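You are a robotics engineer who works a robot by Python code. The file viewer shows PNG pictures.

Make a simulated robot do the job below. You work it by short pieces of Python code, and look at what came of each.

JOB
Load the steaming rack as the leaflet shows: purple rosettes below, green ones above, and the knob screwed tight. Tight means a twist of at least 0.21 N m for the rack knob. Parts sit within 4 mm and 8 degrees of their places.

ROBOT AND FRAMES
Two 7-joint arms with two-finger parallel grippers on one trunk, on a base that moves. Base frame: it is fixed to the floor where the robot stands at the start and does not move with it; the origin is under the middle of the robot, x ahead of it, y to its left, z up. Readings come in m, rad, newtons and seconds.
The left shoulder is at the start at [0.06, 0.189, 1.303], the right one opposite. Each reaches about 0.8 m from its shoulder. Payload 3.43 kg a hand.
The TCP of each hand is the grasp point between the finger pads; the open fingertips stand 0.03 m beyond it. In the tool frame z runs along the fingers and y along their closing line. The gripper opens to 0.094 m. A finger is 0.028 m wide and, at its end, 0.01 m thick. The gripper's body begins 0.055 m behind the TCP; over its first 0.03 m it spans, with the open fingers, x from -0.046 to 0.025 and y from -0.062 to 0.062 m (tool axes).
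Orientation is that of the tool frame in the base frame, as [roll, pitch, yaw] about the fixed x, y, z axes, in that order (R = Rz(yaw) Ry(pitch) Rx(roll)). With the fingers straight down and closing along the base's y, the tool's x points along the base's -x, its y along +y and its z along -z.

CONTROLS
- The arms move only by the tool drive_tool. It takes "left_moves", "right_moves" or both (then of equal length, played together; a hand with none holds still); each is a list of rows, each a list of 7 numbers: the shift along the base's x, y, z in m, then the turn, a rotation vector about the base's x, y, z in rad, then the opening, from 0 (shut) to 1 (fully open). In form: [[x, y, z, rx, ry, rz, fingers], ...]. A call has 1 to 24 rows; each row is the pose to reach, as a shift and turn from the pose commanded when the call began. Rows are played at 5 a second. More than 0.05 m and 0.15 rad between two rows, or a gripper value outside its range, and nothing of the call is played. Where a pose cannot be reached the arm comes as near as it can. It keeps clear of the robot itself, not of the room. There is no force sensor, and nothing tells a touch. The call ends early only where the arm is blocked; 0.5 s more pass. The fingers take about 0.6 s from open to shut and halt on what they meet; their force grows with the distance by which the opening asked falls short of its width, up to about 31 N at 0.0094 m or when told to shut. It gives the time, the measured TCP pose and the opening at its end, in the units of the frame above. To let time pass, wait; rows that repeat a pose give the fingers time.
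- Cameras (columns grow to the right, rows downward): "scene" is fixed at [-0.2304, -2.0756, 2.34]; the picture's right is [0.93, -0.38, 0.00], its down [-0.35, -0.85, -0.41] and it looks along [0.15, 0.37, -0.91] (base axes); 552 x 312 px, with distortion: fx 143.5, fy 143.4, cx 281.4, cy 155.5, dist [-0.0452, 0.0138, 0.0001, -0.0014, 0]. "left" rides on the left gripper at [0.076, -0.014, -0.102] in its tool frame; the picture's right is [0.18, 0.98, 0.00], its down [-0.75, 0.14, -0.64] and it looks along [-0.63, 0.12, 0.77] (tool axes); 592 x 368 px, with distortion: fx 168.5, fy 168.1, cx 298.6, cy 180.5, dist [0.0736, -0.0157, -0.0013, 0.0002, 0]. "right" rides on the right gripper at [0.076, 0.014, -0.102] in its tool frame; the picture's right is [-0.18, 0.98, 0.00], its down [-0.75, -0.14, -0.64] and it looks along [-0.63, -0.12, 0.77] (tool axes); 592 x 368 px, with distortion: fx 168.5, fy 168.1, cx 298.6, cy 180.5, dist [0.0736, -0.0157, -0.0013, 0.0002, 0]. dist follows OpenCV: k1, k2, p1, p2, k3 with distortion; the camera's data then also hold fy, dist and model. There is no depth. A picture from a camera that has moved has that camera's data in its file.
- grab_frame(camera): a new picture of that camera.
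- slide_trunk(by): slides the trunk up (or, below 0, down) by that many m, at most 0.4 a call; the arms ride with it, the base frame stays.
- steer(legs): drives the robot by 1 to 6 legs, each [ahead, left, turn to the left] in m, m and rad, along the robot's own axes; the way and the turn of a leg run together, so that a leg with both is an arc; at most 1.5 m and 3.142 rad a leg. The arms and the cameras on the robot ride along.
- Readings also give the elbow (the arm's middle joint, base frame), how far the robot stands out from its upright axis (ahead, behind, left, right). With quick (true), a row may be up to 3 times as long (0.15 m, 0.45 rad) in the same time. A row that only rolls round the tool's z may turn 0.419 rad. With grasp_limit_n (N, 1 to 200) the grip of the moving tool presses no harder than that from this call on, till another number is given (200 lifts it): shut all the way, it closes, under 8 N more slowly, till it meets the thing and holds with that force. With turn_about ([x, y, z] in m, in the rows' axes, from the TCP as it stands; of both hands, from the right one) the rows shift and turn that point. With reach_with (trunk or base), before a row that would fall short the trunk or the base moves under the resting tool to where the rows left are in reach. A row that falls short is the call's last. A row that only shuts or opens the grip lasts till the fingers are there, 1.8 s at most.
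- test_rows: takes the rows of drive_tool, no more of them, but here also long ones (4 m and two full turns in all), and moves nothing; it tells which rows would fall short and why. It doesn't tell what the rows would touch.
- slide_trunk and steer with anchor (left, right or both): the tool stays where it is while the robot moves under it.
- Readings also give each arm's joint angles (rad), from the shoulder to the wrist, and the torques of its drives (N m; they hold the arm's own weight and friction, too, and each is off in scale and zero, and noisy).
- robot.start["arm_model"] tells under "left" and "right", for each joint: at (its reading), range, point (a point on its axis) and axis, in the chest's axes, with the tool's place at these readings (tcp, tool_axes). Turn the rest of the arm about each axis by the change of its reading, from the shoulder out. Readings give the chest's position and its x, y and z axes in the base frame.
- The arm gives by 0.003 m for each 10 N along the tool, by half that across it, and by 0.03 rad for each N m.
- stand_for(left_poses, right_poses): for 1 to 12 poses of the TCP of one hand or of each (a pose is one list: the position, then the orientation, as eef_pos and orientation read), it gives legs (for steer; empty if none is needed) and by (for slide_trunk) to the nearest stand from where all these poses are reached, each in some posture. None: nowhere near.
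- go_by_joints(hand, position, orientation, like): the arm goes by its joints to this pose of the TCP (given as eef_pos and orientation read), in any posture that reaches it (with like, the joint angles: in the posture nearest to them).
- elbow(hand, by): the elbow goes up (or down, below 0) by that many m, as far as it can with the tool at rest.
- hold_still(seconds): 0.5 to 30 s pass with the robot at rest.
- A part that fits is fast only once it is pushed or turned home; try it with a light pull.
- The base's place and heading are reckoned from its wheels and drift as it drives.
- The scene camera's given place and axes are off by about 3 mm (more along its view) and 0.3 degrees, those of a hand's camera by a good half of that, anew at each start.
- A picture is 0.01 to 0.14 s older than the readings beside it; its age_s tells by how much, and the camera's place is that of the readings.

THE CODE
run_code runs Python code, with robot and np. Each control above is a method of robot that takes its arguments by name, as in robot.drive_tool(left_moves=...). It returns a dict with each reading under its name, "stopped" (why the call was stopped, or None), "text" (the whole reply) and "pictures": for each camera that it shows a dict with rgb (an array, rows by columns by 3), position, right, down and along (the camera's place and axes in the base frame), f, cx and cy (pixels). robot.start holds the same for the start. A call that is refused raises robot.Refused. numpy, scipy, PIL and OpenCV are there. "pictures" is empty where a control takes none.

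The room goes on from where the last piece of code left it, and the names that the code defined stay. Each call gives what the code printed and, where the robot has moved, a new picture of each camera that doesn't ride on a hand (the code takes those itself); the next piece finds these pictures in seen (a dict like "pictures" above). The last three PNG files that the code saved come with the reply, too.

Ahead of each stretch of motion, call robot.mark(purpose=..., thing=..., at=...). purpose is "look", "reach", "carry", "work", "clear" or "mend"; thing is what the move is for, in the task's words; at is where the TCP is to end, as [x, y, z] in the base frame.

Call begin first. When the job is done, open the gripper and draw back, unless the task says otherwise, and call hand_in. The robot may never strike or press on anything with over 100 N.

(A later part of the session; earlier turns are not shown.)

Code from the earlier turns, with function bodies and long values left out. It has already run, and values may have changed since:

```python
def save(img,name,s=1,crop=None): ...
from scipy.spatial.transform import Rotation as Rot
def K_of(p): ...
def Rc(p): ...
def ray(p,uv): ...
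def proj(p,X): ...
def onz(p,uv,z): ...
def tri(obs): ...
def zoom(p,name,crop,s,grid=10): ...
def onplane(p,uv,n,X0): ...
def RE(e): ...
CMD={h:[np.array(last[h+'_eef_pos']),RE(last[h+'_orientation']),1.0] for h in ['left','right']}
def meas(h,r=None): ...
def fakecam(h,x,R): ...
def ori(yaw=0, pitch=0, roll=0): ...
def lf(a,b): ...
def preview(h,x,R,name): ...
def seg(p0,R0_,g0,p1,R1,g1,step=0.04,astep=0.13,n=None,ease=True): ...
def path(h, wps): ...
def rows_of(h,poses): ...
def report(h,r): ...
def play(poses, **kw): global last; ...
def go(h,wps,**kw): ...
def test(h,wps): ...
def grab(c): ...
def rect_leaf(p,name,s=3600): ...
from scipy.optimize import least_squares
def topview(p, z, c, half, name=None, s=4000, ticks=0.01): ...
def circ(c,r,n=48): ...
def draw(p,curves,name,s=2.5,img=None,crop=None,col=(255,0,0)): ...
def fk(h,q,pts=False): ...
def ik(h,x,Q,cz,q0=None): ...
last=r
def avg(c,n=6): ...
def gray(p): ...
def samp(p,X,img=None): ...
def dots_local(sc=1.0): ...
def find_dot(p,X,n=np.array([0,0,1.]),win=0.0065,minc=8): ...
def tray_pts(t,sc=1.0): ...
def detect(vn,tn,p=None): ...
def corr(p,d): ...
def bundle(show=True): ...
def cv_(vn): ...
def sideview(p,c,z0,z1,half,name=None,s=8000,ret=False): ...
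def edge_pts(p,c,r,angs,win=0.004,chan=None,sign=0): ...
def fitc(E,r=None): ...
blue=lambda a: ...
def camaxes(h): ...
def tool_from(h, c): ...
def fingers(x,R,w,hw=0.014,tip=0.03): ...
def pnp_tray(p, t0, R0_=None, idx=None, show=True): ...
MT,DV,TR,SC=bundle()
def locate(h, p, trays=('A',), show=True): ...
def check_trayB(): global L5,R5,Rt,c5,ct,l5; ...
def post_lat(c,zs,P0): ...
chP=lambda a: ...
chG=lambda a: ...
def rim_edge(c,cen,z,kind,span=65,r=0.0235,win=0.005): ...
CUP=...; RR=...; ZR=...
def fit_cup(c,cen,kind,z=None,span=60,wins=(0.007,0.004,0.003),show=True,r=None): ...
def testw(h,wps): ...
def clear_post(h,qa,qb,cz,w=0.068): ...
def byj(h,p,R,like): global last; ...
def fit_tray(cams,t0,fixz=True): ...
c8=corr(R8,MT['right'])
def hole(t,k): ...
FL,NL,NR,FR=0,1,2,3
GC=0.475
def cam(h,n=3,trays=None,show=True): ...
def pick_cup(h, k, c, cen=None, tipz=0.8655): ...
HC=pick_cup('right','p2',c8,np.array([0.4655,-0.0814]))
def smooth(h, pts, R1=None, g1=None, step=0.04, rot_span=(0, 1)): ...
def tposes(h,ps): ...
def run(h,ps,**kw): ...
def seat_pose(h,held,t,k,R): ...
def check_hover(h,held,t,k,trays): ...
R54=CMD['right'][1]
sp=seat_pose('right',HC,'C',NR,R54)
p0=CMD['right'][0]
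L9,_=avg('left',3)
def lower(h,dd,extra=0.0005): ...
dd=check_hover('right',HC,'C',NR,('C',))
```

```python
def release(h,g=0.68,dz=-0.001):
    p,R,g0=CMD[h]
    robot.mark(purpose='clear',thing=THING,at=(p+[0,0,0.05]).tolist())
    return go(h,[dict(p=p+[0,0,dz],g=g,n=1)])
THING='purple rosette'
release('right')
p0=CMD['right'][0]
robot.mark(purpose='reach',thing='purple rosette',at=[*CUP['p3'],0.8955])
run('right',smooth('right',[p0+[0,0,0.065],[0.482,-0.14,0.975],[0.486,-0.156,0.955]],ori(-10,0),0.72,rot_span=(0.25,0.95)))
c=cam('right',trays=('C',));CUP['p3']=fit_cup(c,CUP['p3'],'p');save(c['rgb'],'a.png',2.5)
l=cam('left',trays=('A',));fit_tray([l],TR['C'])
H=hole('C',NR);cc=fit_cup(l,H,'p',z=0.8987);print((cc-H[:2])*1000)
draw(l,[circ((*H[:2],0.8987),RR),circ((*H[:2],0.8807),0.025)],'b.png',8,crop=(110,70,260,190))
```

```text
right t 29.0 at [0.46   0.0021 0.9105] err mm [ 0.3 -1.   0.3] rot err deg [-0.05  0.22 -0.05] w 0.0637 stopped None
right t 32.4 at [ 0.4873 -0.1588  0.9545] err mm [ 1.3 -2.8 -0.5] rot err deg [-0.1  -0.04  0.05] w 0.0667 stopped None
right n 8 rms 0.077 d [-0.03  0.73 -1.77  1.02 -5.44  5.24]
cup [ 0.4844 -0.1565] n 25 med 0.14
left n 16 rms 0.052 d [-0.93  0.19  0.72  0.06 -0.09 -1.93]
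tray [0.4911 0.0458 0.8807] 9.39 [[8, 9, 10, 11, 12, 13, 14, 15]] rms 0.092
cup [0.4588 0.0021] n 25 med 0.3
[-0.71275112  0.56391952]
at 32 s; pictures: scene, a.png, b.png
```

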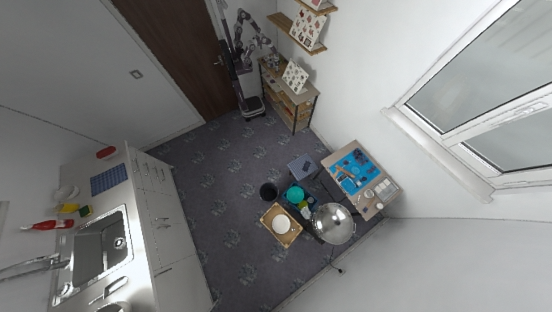

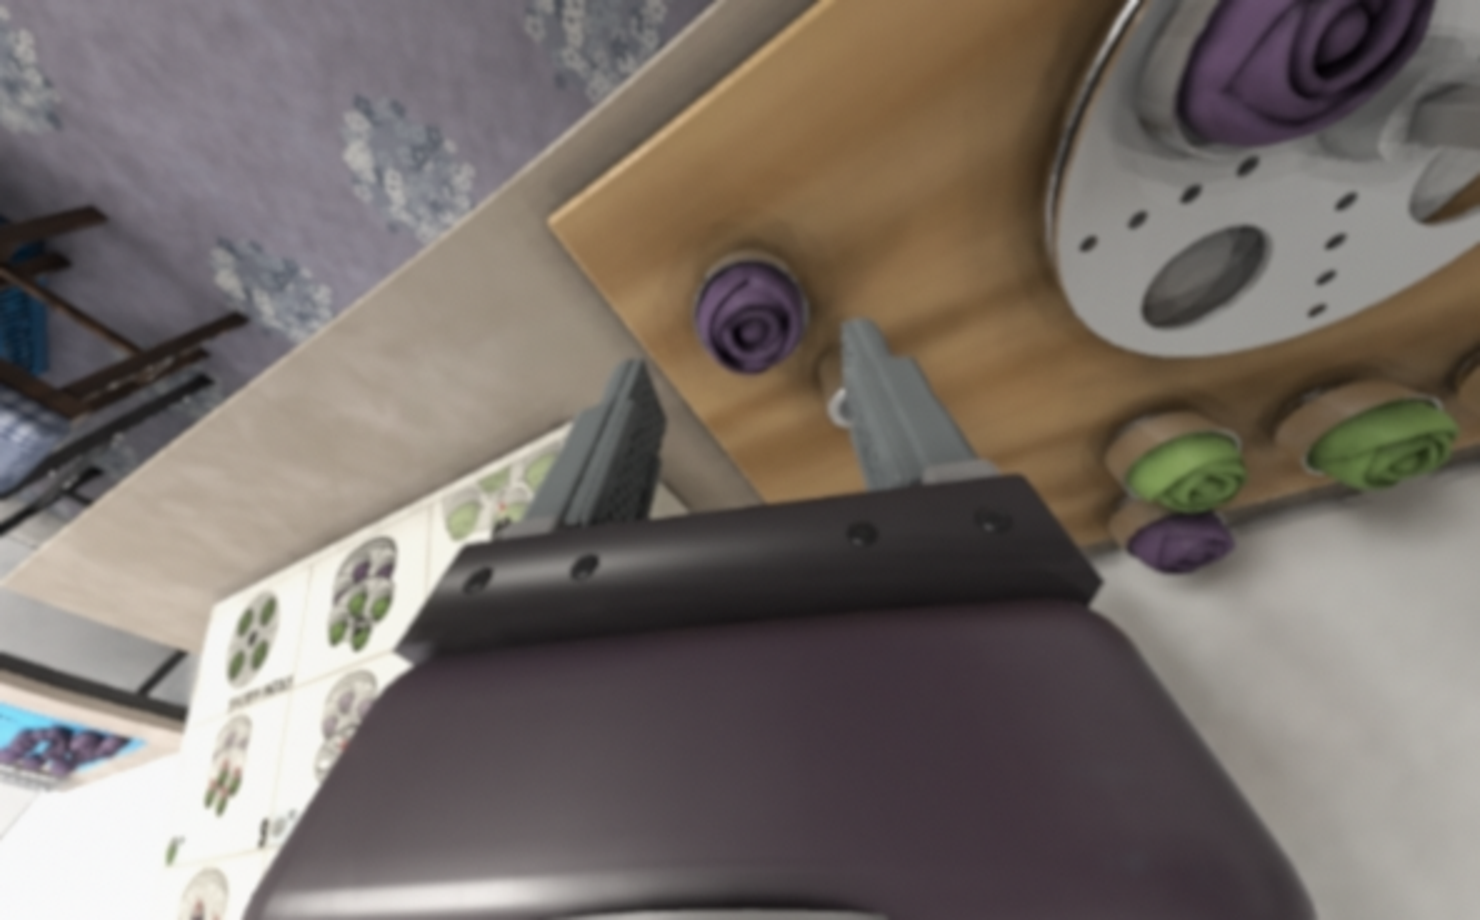

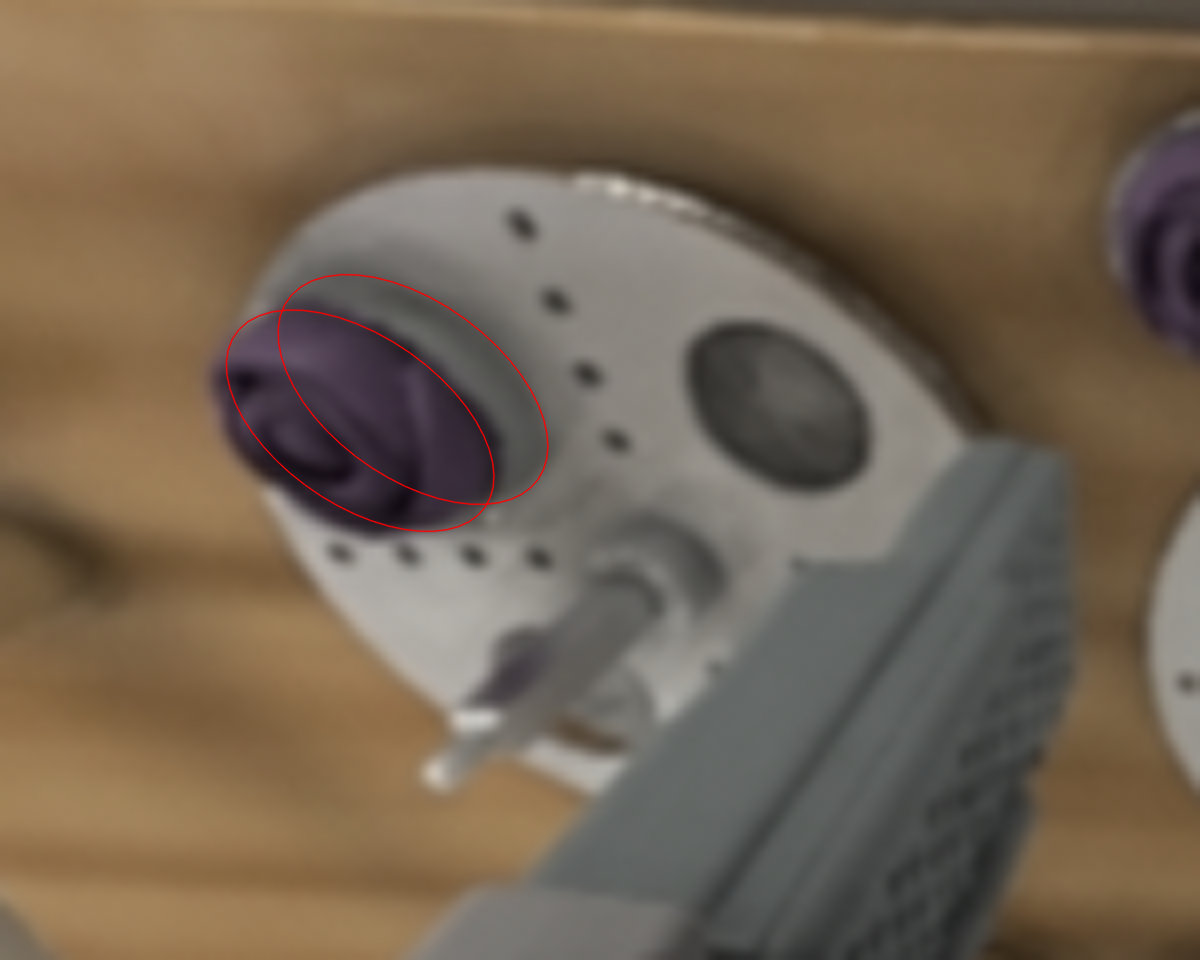

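```python
c=cam('right');CUP['p3']=fit_cup(c,CUP['p3'],'p');CR=c
fit_cup(c,CUP['p4'],'p');fit_cup(c,CUP['g4'],'g');fit_cup(c,CUP['g3'],'g')
CUP['p4']=np.array([0.711,0.041])
Rp=ori(-12,30)
hv=np.array([0.676,0.048,0.96])
ps=smooth('left',[[0.56,0.16,1.05],[0.65,0.065,0.995],hv],Rp,0.72,rot_span=(0.2,1))
print(len(ps),tposes('left',ps))
testw('left',[dict(p=[0.56,0.16,1.05],R=ori(-5,12)),dict(p=hv,R=Rp),dict(p=[0.696,0.044,0.892]),dict(p=[0.685,0.046,0.96]),dict(p=[0.58,0.13,0.97],R=ori(-36,30)),dict(p=[0.46,0.13,0.96]),dict(p=[0.436,0.086,0.95]),dict(p=[0.436,0.086,0.91]),dict(p=[0.41,0.11,0.97]),dict(p=[0.394,0.174,0.96],R=ori(54,0)),dict(p=[0.394,0.174,0.893])])
```

```text
cup [ 0.4849 -0.1559] n 25 med 0.16
cup [0.711  0.0408] n 23 med 0.42
cup [0.6439 0.0295] n 25 med 0.31
cup [0.6535 0.1088] n 25 med 0.26
12 True
left hand would fall short: row 10, 11 (row 10: joint 5 at its end (1 is at the shoulder); short by 0.015 m and 0.384 rad; another posture of the arm reaches the last pose; with reach_with the robot looks for a place from which the rows are in reach)
at 32 s; pictures: scene
```

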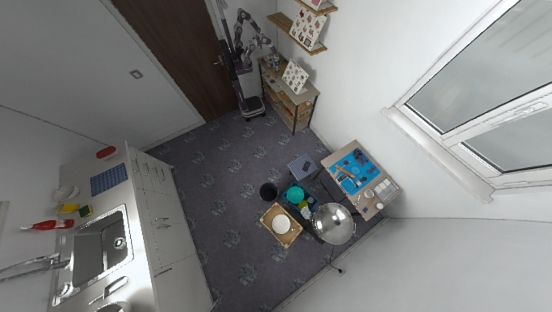

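```python
robot.mark(purpose='reach',thing='purple rosette',at=[0.696,0.044,0.893])
play({'left':ps});print(last['left_joint angles'])
c=cam('left');cc=fit_cup(c,CUP['p4'],'p');fit_cup(c,CUP['g4'],'g');fit_cup(c,CUP['g3'],'g')
x,R=tool_from('left',c);print((x-CMD['left'][0])*1000)
draw(c,[circ((*cc,ZR),RR),circ((*CUP['g4'],ZR),RR)]+fingers(x,R,last['left_gripper_width'],0.0135),'a.png',2.5)
r=cam('right');save(r['rgb'],'b.png',2.5)
```

```text
left t 35.8 at [0.6751 0.0481 0.9615] err mm [-0.9  0.1  1.5] rot err deg [-0.29 -0.02  0.12] w 0.0678 stopped None
[-0.227, 1.145, 0.026, 1.152, -0.026, 0.293, 0.044]
cup [0.7134 0.0415] n 24 med 0.24
cup [0.6449 0.0321] n 25 med 0.29
cup [0.6544 0.111 ] n 24 med 0.23
[-1.59593504 -0.83620262  0.46561918]
at 36 s; pictures: scene, a.png, b.png
```

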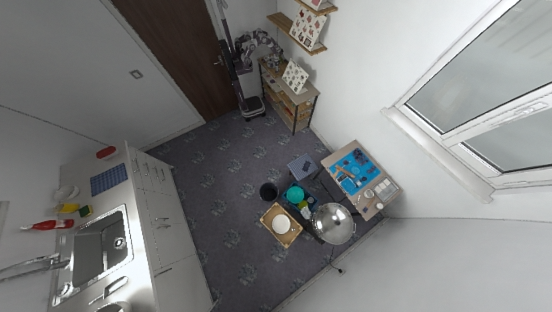

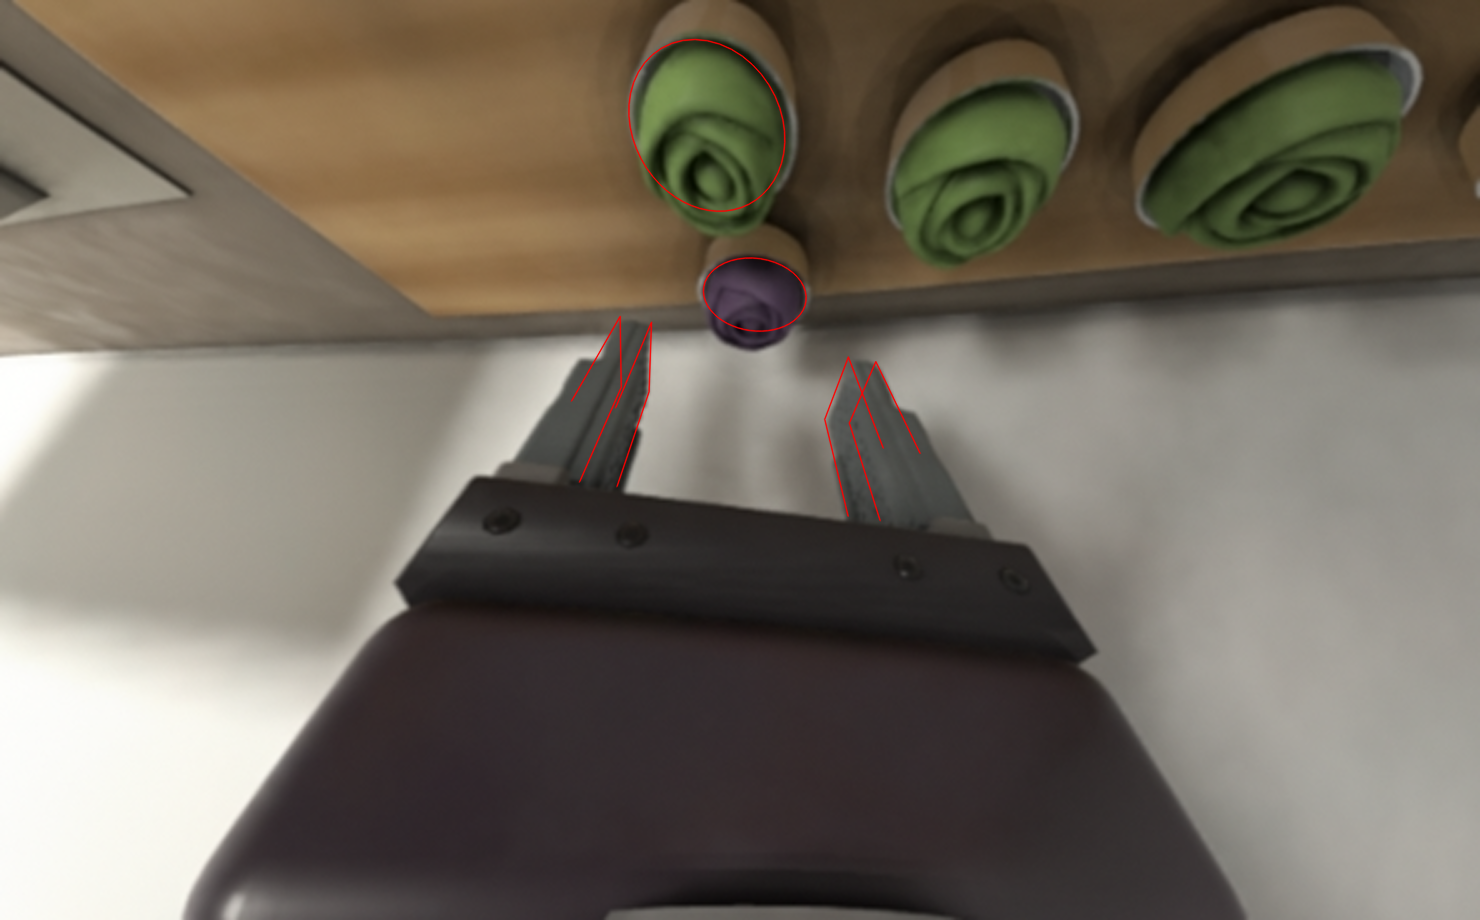

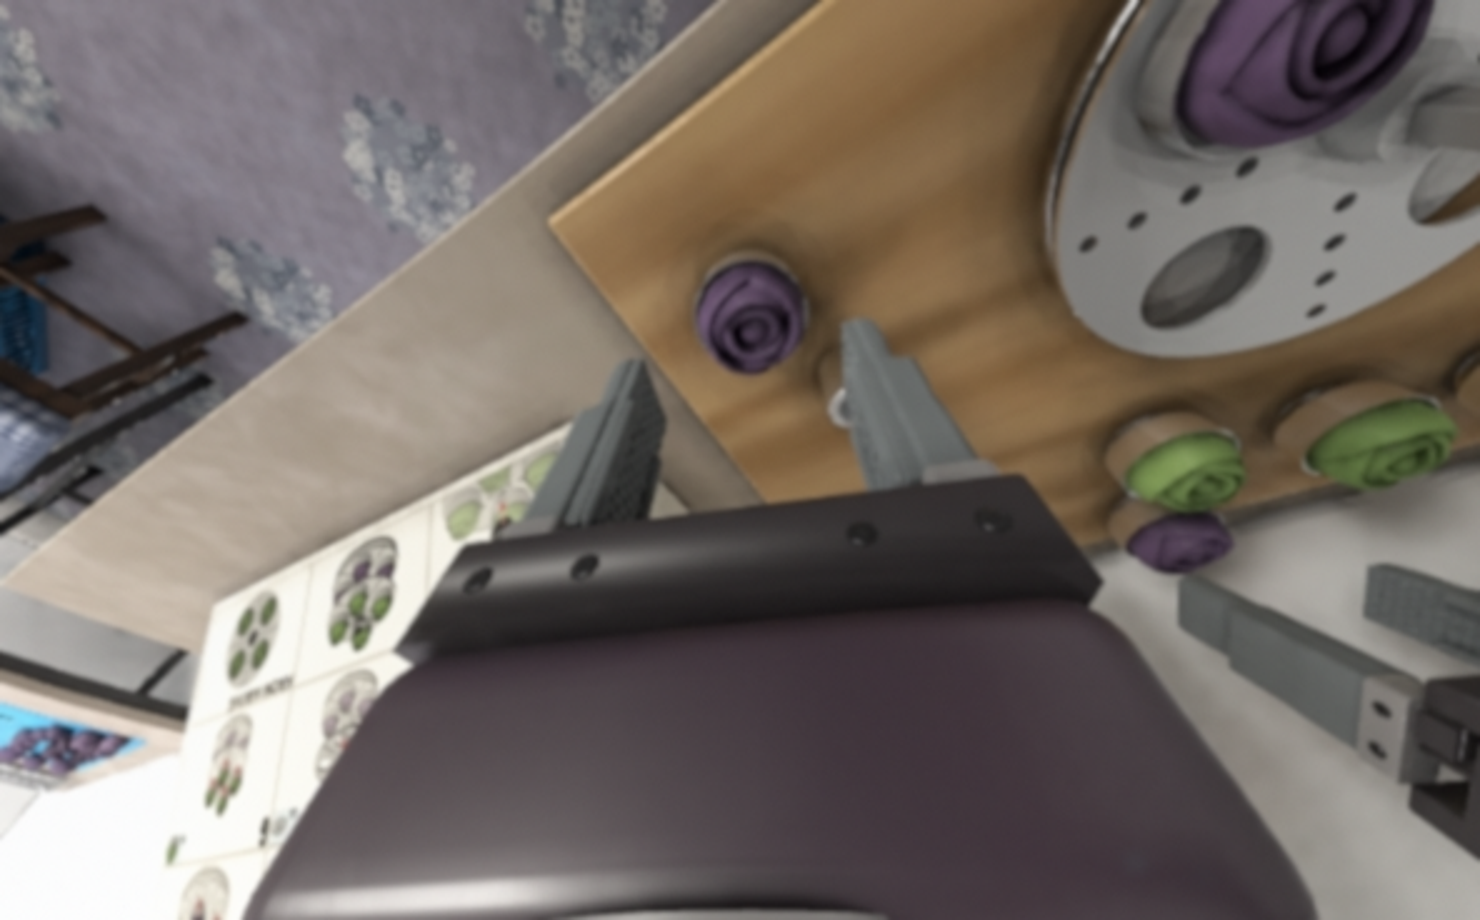

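```python
def pick_cup(h,k,c,cen=None,tipz=0.8665,fwd=0.0):
    x,R=tool_from(h,c);cen=CUP[k] if cen is None else cen
    zt=CMD[h][1].apply([0,0,1]);f=-CMD[h][1].apply([1,0,0]);f[2]=0;f/=np.linalg.norm(f)
    tip=np.array([cen[0],cen[1],tipz])+fwd*f;tgt=tip-0.03*zt
    p1=CMD[h][0]+tgt-x
    ps=smooth(h,[p1-0.04*zt,p1],step=0.025)
    run(h,ps+[(ps[-1][0],ps[-1][1],GC)])
    c=cam(h);cc=fit_cup(c,cen,k[0],span=50,wins=(0.004,0.003))
    x,R=tool_from(h,c)
    held=R.inv().apply(np.array([*cc,ZR])-x);print('held (tool, mm)',np.round(held*1000,1))
    draw(c,[circ((*cc,ZR),RR)],'a.png',4,crop=(150,40,450,230))
    return held
CUP['p4']=np.array([0.7125,0.0415])
HC=pick_cup('left','p4',c,tipz=0.871,fwd=0.003)
r=cam('right');zoom(r,'b.png',(400,130,592,290),7)
```

```text
left t 37.5 at [0.7027 0.0455 0.8975] err mm [0.3 0.7 1. ] rot err deg [ 0.07 -0.27  0.18] w 0.0489 stopped None
cup [0.7147 0.0413] n 21 med 0.21
held (tool, mm) [-3.   0.2 21.1]
at 38 s; pictures: scene, a.png, b.png
```

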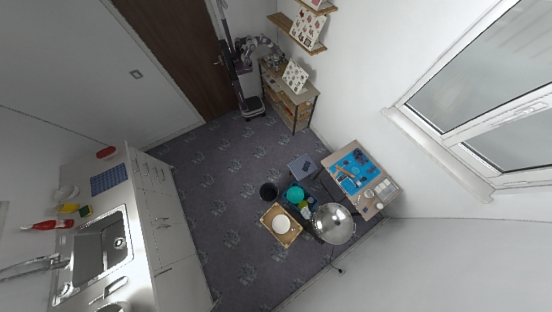

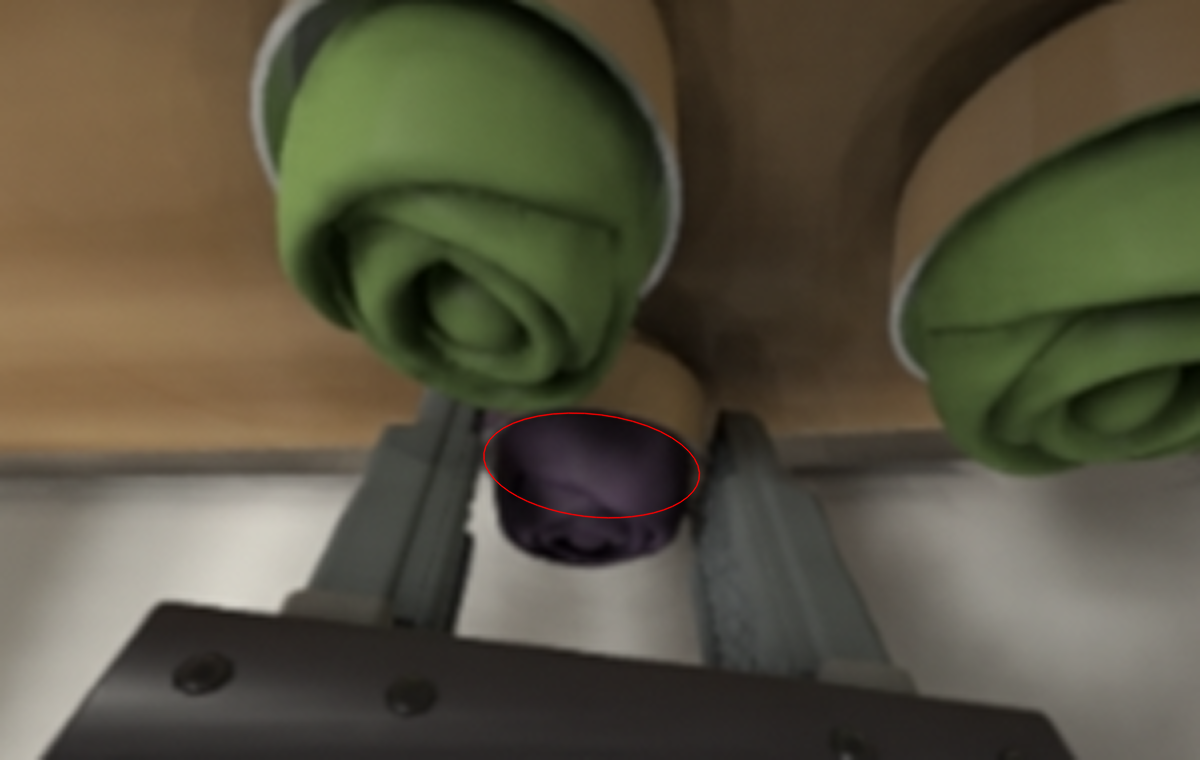

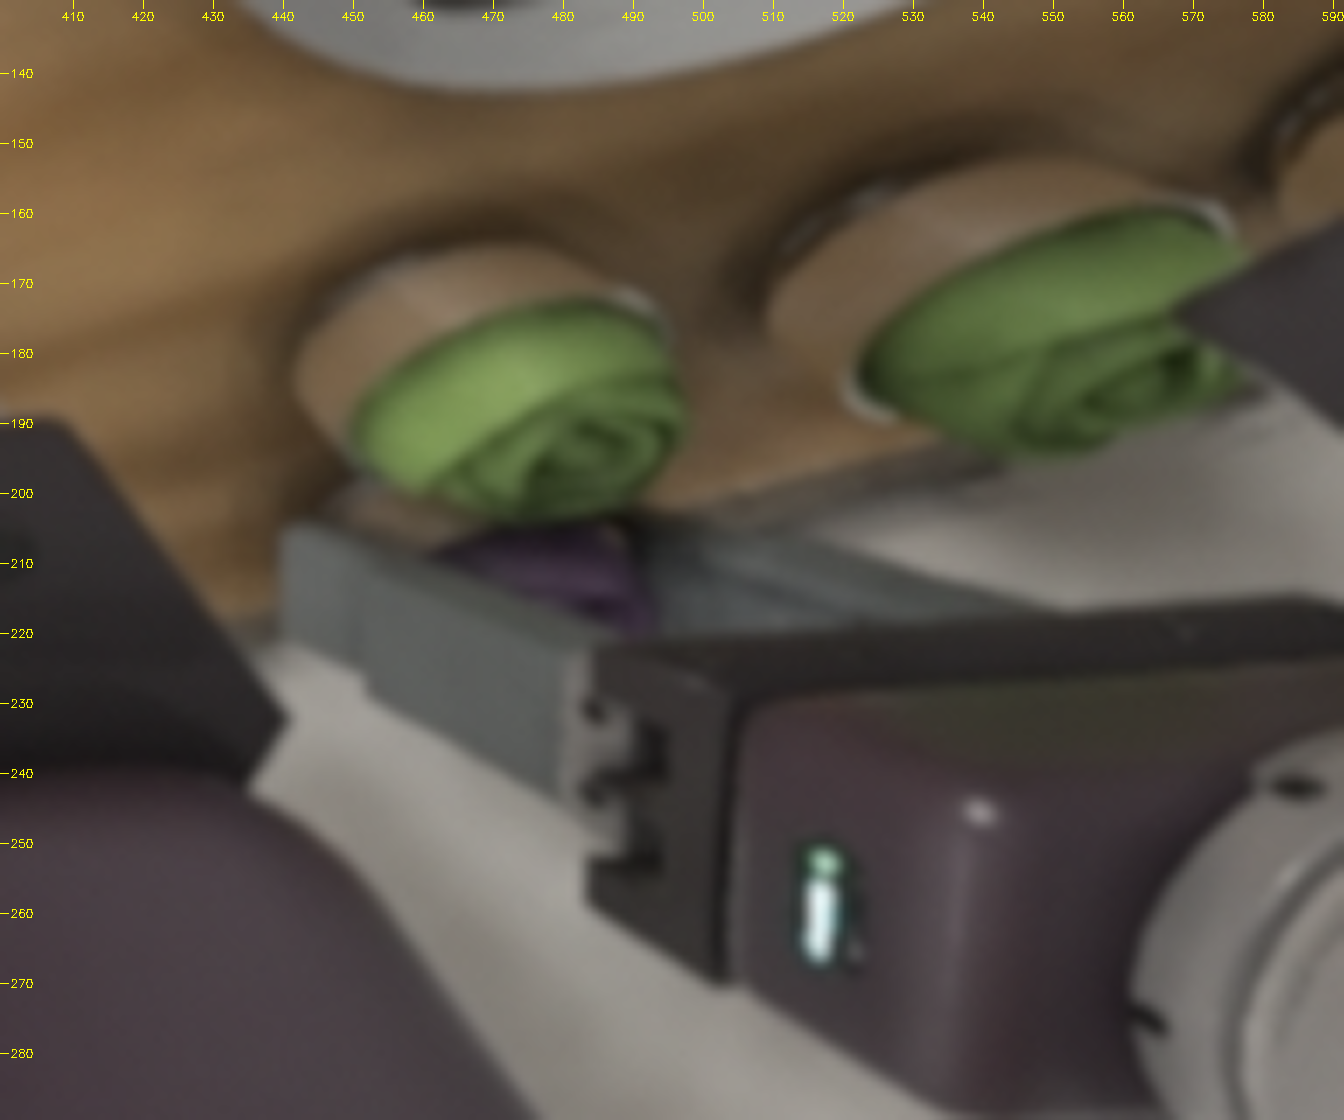

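```python
HC=np.array([-0.002,0.0002,0.0207])
Rn=ori(-36,30)
sp=seat_pose('left',HC,'C',NL,Rn);print(sp)
robot.mark(purpose='carry',thing='purple rosette',at=sp.tolist())
p0=CMD['left'][0]
run('left',smooth('left',[p0+[0,0,0.085],[0.58,0.135,0.975],[0.47,0.135,0.965],sp+[0,0,0.04],sp+[0,0,0.015]],Rn,rot_span=(0.12,0.55)))
print(last['left_joint angles'],last['left_joint torques'])
dd=check_hover('left',HC,'C',NL,('C',))
r=cam('right');save(r['rgb'],'b.png',2.5)
```

```text
[0.43758353 0.08418757 0.91561034]
left t 40.6 at [0.4369 0.0858 0.93  ] err mm [-0.7  1.6 -0.6] rot err deg [ 0.02 -0.11  0.26] w 0.0489 stopped None
[-0.145, -0.026, 1.497, 1.272, 1.904, 0.246, -2.337] [0.14, -9.05, -9.44, -3.5, 0.14, 0.54, 0.01]
left n 4 rms 0.309 d [-0.96  0.31  1.37  2.09  0.65  4.91]
cup [0.448  0.0775] n 21 med 0.18
rim [0.4468 0.0776 0.9117] hole [0.4475 0.0772 0.8807] off mm [-0.6  0.4] refit off [0.5 0.3] above seat 13.0
at 41 s; pictures: scene, a.png, b.png
```

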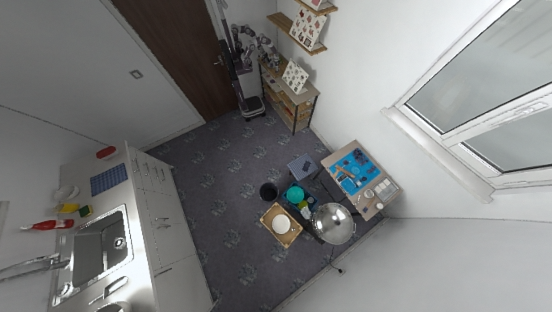

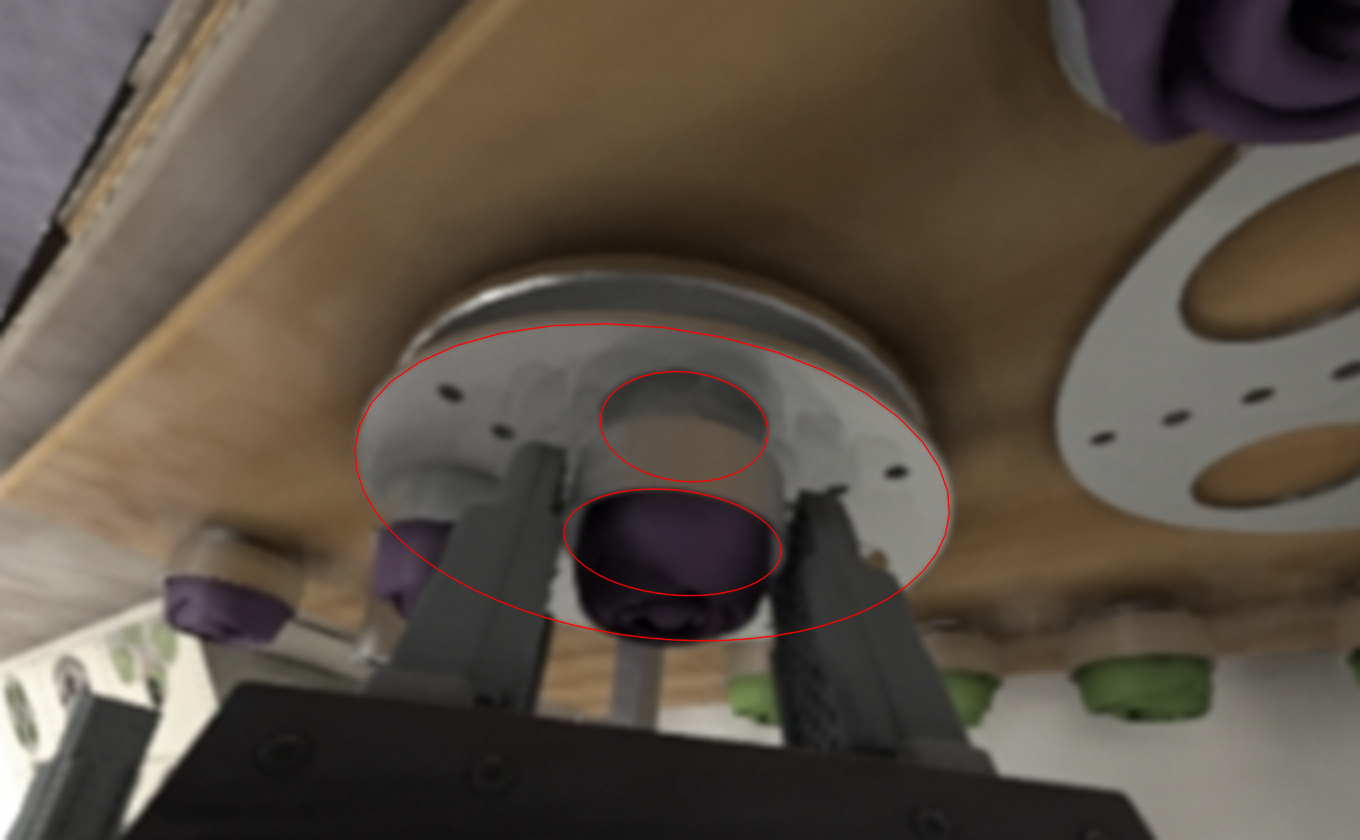

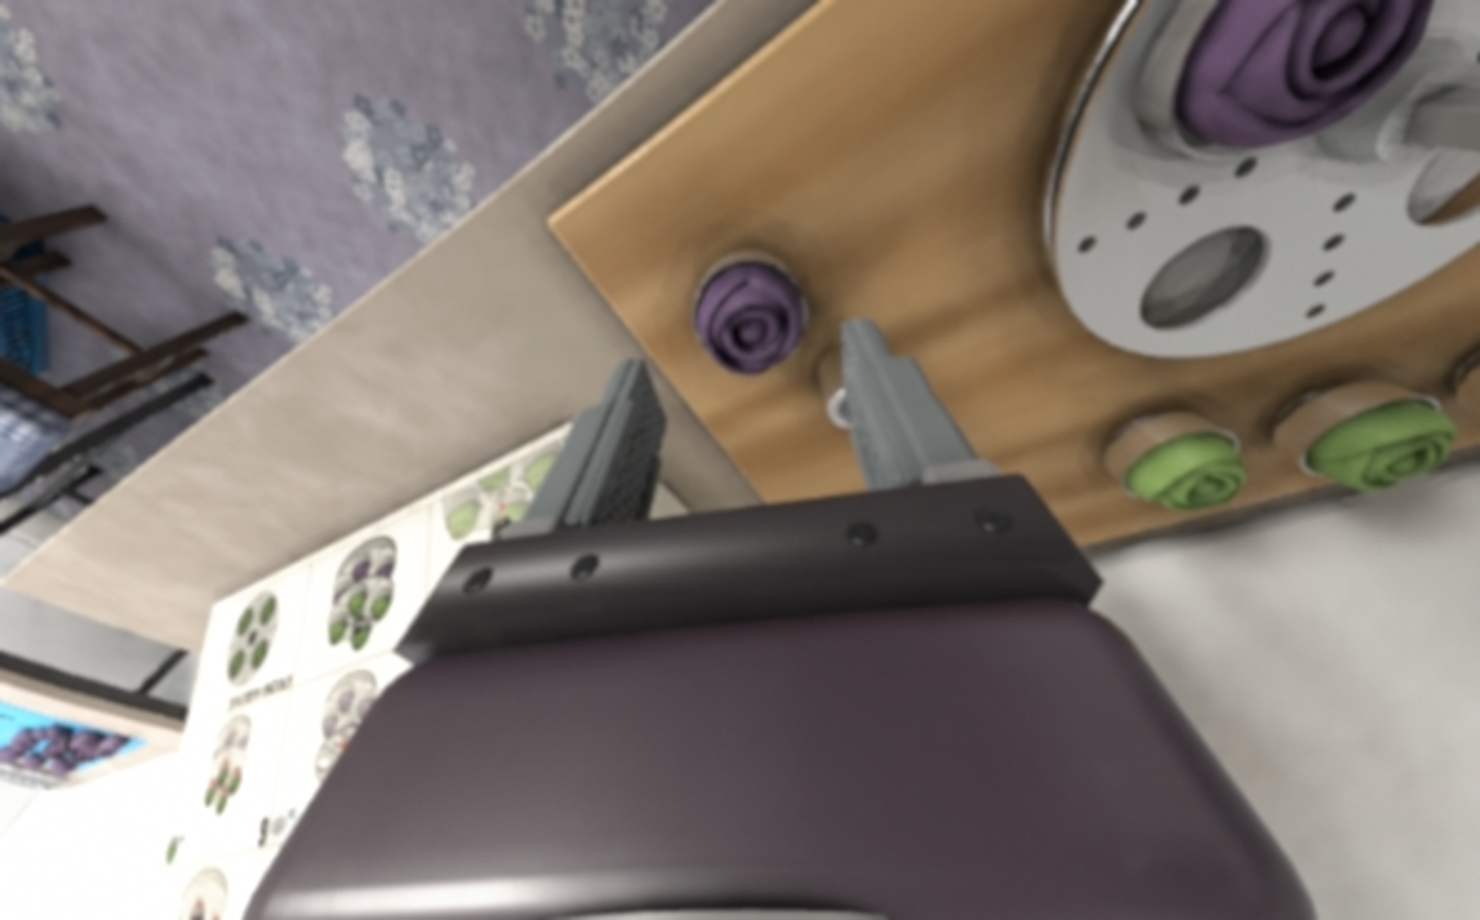

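```python
lower('left',np.array([0.0003,-0.0004,-0.0145]))
dd=check_hover('left',HC,'C',NL,('A',))
```

```text
left t 41.6 at [0.4387 0.0861 0.9164] err mm [0.8 2.3 0.8] rot err deg [ 0.06 -0.22  0.14] w 0.0489 stopped None
[0.3, -9.06, -9.15, -3.89, 0.27, 0.53, -0.05]
left n 9 rms 0.112 d [-0.64 -0.14  1.35 -2.11 -0.38  1.11]
cup [0.4482 0.0764] n 21 med 0.19
rim [0.4473 0.0769 0.8989] hole [0.4475 0.0772 0.8807] off mm [-0.2 -0.4] refit off [ 0.7 -0.8] above seat 0.2
at 42 s; pictures: scene, a.png
```

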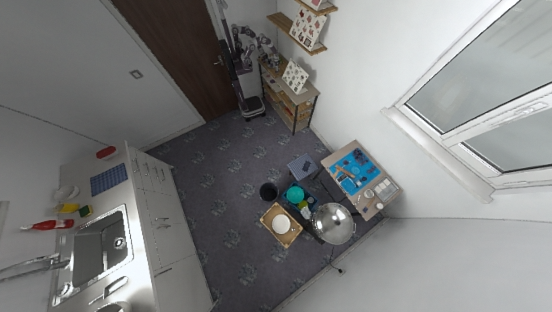

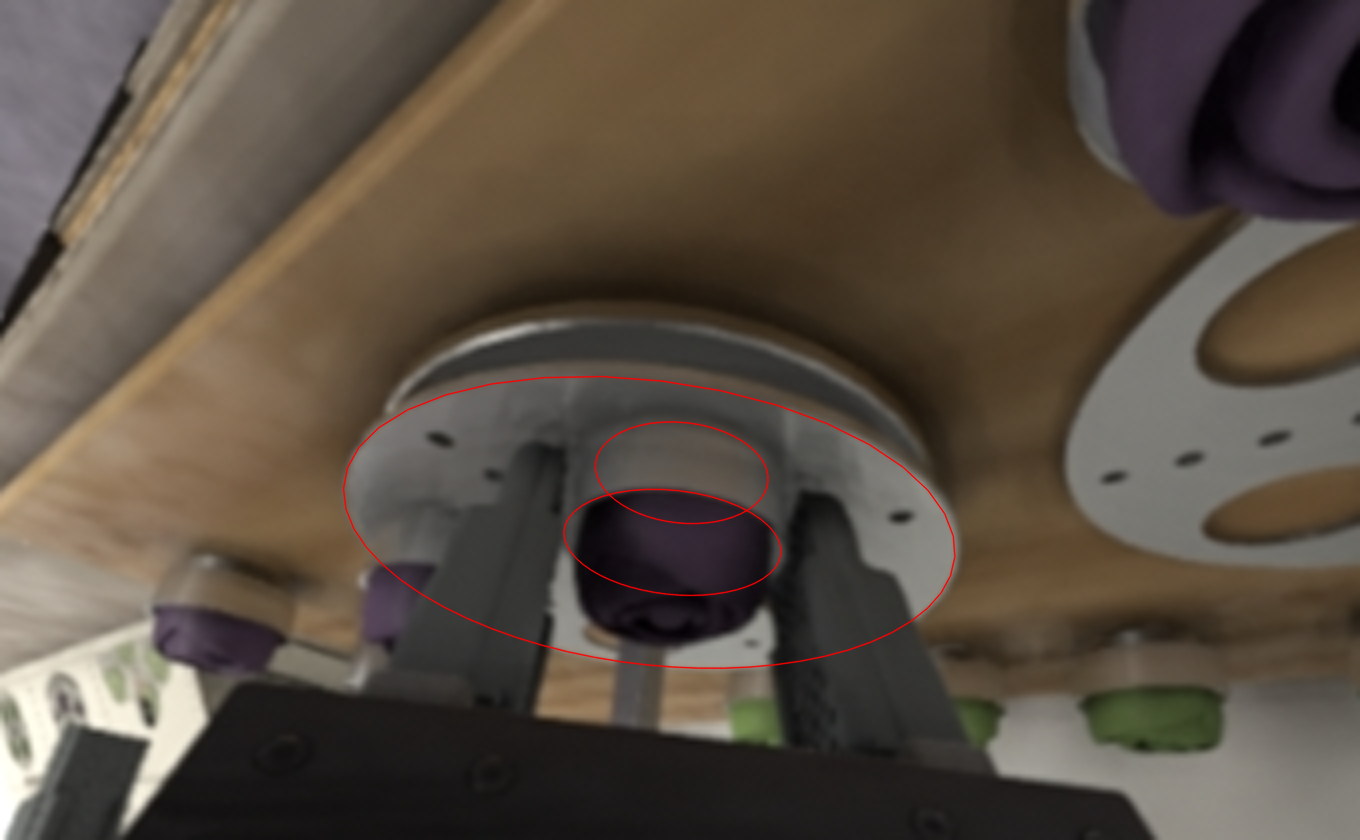

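```python
release('left',dz=-0.0005)
p0=CMD['left'][0]
robot.mark(purpose='reach',thing='purple rosette',at=[*CUP['p1'],0.8965])
ps=smooth('left',[p0+[-0.018,0.013,0.058],[0.398,0.15,0.975],[0.394,0.174,0.955]],ori(-45,0),0.70,rot_span=(0.2,0.95))
run('left',ps);print(last['left_joint angles'])
c=cam('left');CUP['p1']=fit_cup(c,CUP['p1'],'p');CL=c
x,R=tool_from('left',c)
draw(c,[circ((*CUP['p1'],ZR),RR),circ((*hole('C',NL)[:2],0.8987),RR),circ((0.386,0.229,0.872),0.016)],'a.png',2.5)
```

```text
left t 42.1 at [0.4376 0.085  0.9153] err mm [-0.3  1.2  0.2] rot err deg [-0.06 -0.13  0.17] w 0.0638 stopped None
left t 44.7 at [0.3937 0.1749 0.9542] err mm [-0.3  0.9 -0.8] rot err deg [-0.31  0.06 -0.07] w 0.066 stopped None
[-0.038, 0.819, -0.162, 2.274, 0.026, 0.209, -0.773]
cup [0.3947 0.175 ] n 25 med 0.3
at 45 s; pictures: scene, a.png
```

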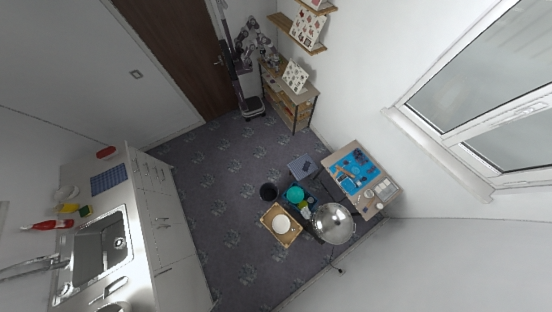

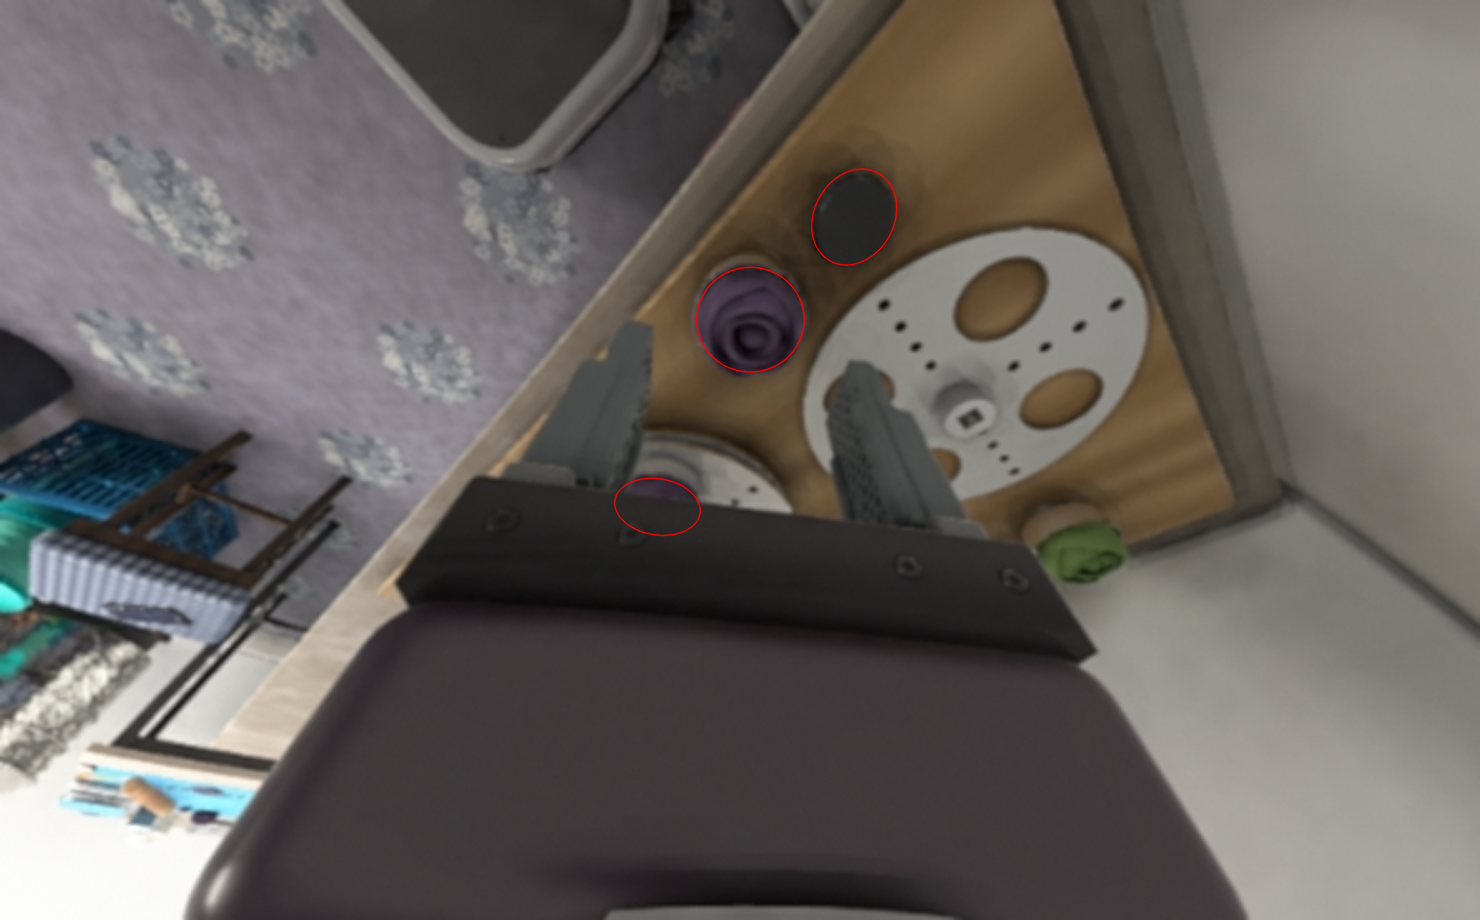

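```python
HC=pick_cup('left','p1',CL)
assert 0.046<last['left_gripper_width']<0.051
Rn=ori(54,0)
sp=seat_pose('left',HC,'C',FL,Rn);print(sp)
robot.mark(purpose='carry',thing='purple rosette',at=sp.tolist())
p0=CMD['left'][0]
run('left',smooth('left',[p0+[0,0,0.07],[0.49,0.16,0.97],sp+[0,0,0.05],sp+[0,0,0.015]],Rn,rot_span=(0.1,0.8)))
print(last['left_joint angles'],last['left_joint torques'])
dd=check_hover('left',HC,'C',FL,('A','C'))
r=cam('right');zoom(r,'b.png',(400,0,592,200),5)
```

```text
left t 46.3 at [0.3948 0.1775 0.8981] err mm [ 0.   2.1 -0.2] rot err deg [ 0.19 -0.11 -0.01] w 0.0478 stopped None
cup [0.3937 0.1771] n 21 med 0.22
held (tool, mm) [ 0.7  0.4 16.9]
[0.52391256 0.08967171 0.91556278]
left t 51.2 at [0.5246 0.0907 0.9314] err mm [0.7 1.  0.8] rot err deg [ 0.3  -0.26 -0.05] w 0.0478 stopped None
[-0.213, 1.119, -0.201, 1.63, -0.012, 0.588, 1.166] [0.02, -15.92, -9.34, -4.47, 0.18, 0.07, 0.0]
left n 13 rms 0.244 d [-2.72  0.68 -0.15 10.58  9.94 16.66]
cup [0.5236 0.0878] n 21 med 0.2
rim [0.5234 0.0877 0.9127] hole [0.5232 0.0893 0.8807] off mm [ 0.2 -1.7] refit off [ 0.5 -1.5] above seat 14.0
at 51 s; pictures: scene, a.png, b.png
```

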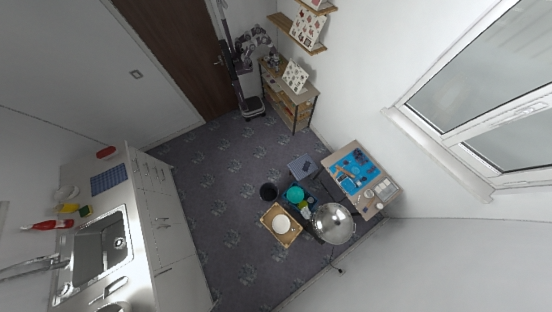

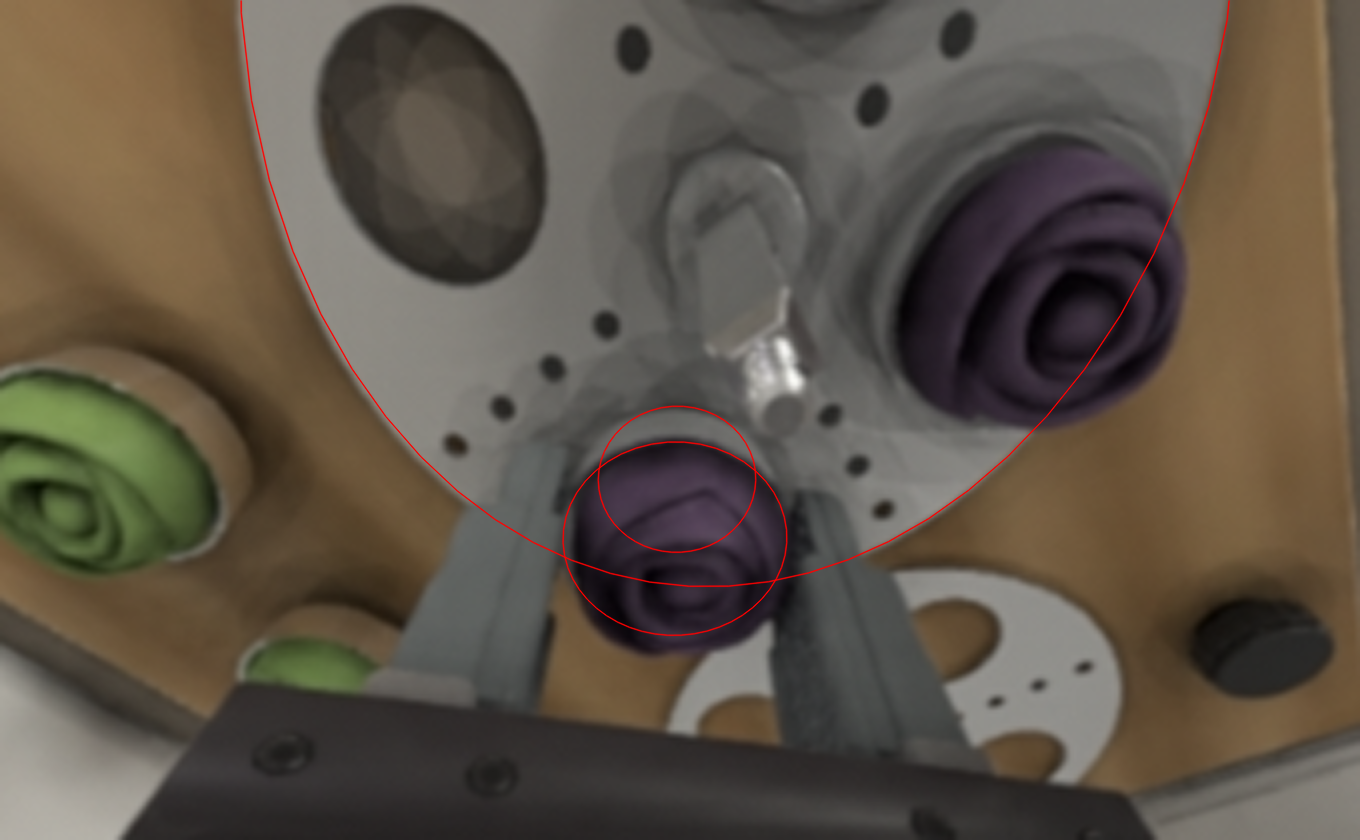

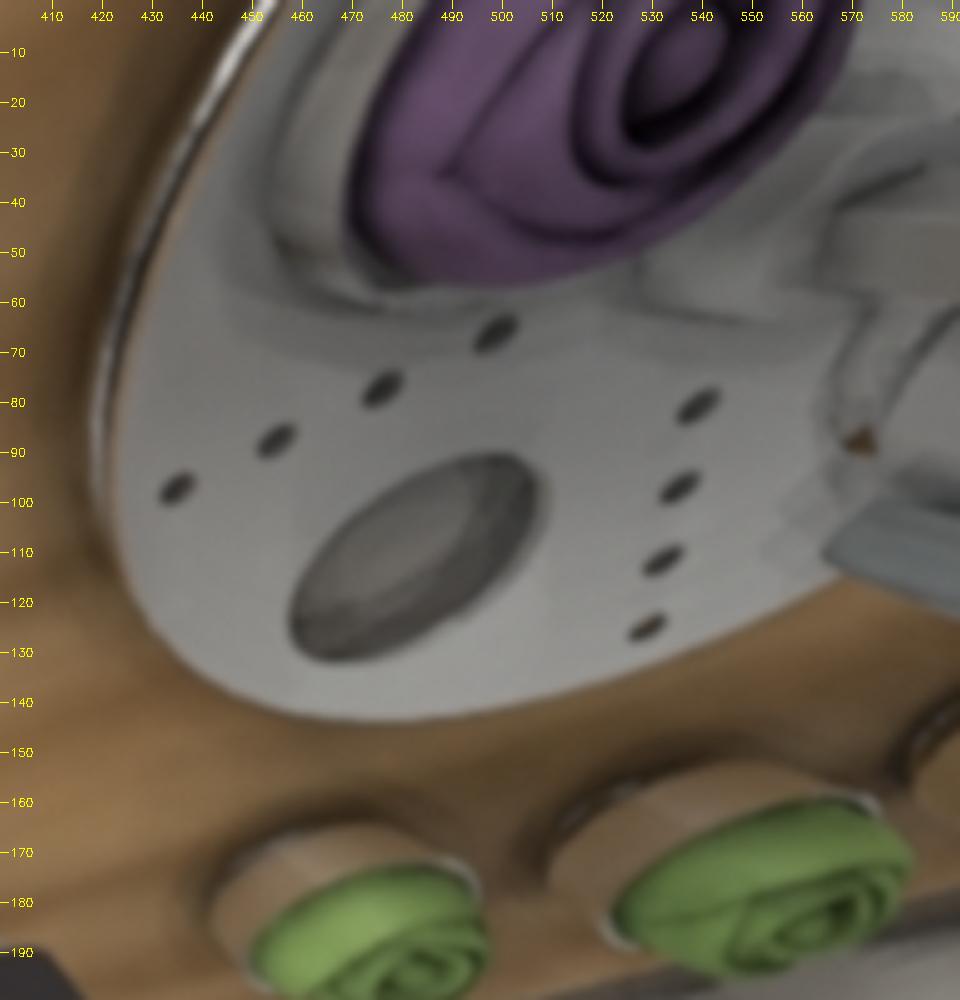

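```python
def tray6(c,t):
    c0=TR[t][:3];R0_=Rot.from_euler('z',TR[t][3]);D=dots_local(SC);q=np.zeros(6)
    for it in range(2):
        Rq=Rot.from_rotvec(q[3:])*R0_
        o=[(i,find_dot(c,c0+q[:3]+Rq.apply(D[i]))) for i in range(16)];o=[a for a in o if a[1] is not None]
        if len(o)<2: print('few dots');return c0,R0_
        ii=[a[0] for a in o];U=np.array([a[1] for a in o])
        f=lambda q:np.r_[(proj(c,c0+q[:3]+(Rot.from_rotvec(q[3:])*R0_).apply(D[ii]))-U).ravel()/0.15,q/[.001,.001,.0009,.015,.015,.02]]
        s=least_squares(f,q,loss='soft_l1',f_scale=2,x_scale=1e-3);q=s.x
    print('tray',t,ii,'rms',round(np.sqrt(np.mean(s.fun[:-6]**2))*.15,2),'shift mm',np.round(q[:3]*1000,1),'rot deg',np.round(np.degrees(q[3:]),2))
    return c0+q[:3],Rot.from_rotvec(q[3:])*R0_
def check_hover(h,held,t,k):
    c=cam(h);x,R=tool_from(h,c)
    ct,Rt=tray6(c,t);a=np.pi/4+k*np.pi/2
    H=ct+Rt.apply([0.0542*np.cos(a),0.0542*np.sin(a),0]);rim=x+R.apply(held)
    cc=fit_cup(c,rim,'p' if t=='C' else 'g',z=rim[2],span=50,wins=(0.003,0.003))
    print('rim',np.round(rim,4),'hole',np.round(H,4),'off mm',np.round((rim-H)[:2]*1000,1),'refit off',np.round((cc-H[:2])*1000,1),'above seat',round((rim[2]-H[2]-(ZR-0.862))*1000,1))
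    draw(c,[circ(rim,RR),H+Rt.apply(circ((0,0,0),0.0194)),ct+Rt.apply(circ((0,0,0),0.084))],'a.png',4,crop=(130,20,470,230))
    return H+[0,0,ZR-0.862]-rim
dd=check_hover('left',HC,'C',FL)
tray6(cam('right'),'C');
```

```text
tray C [0, 1, 2, 3, 5, 6, 7, 8, 9, 12] rms 0.08 shift mm [ 0.4  1.  -0.6] rot deg [ 0.09 -1.86  0.49]
cup [0.5231 0.089 ] n 21 med 0.18
rim [0.5229 0.0889 0.9129] hole [0.5231 0.0906 0.8812] off mm [-0.2 -1.8] refit off [-0.1 -1.7] above seat 13.8
tray C [0, 1, 2, 3, 12, 13, 14, 15] rms 0.1 shift mm [-0.7  0.  -1.2] rot deg [ 0.19 -2.35  0.33]
at 51 s; pictures: a.png
```

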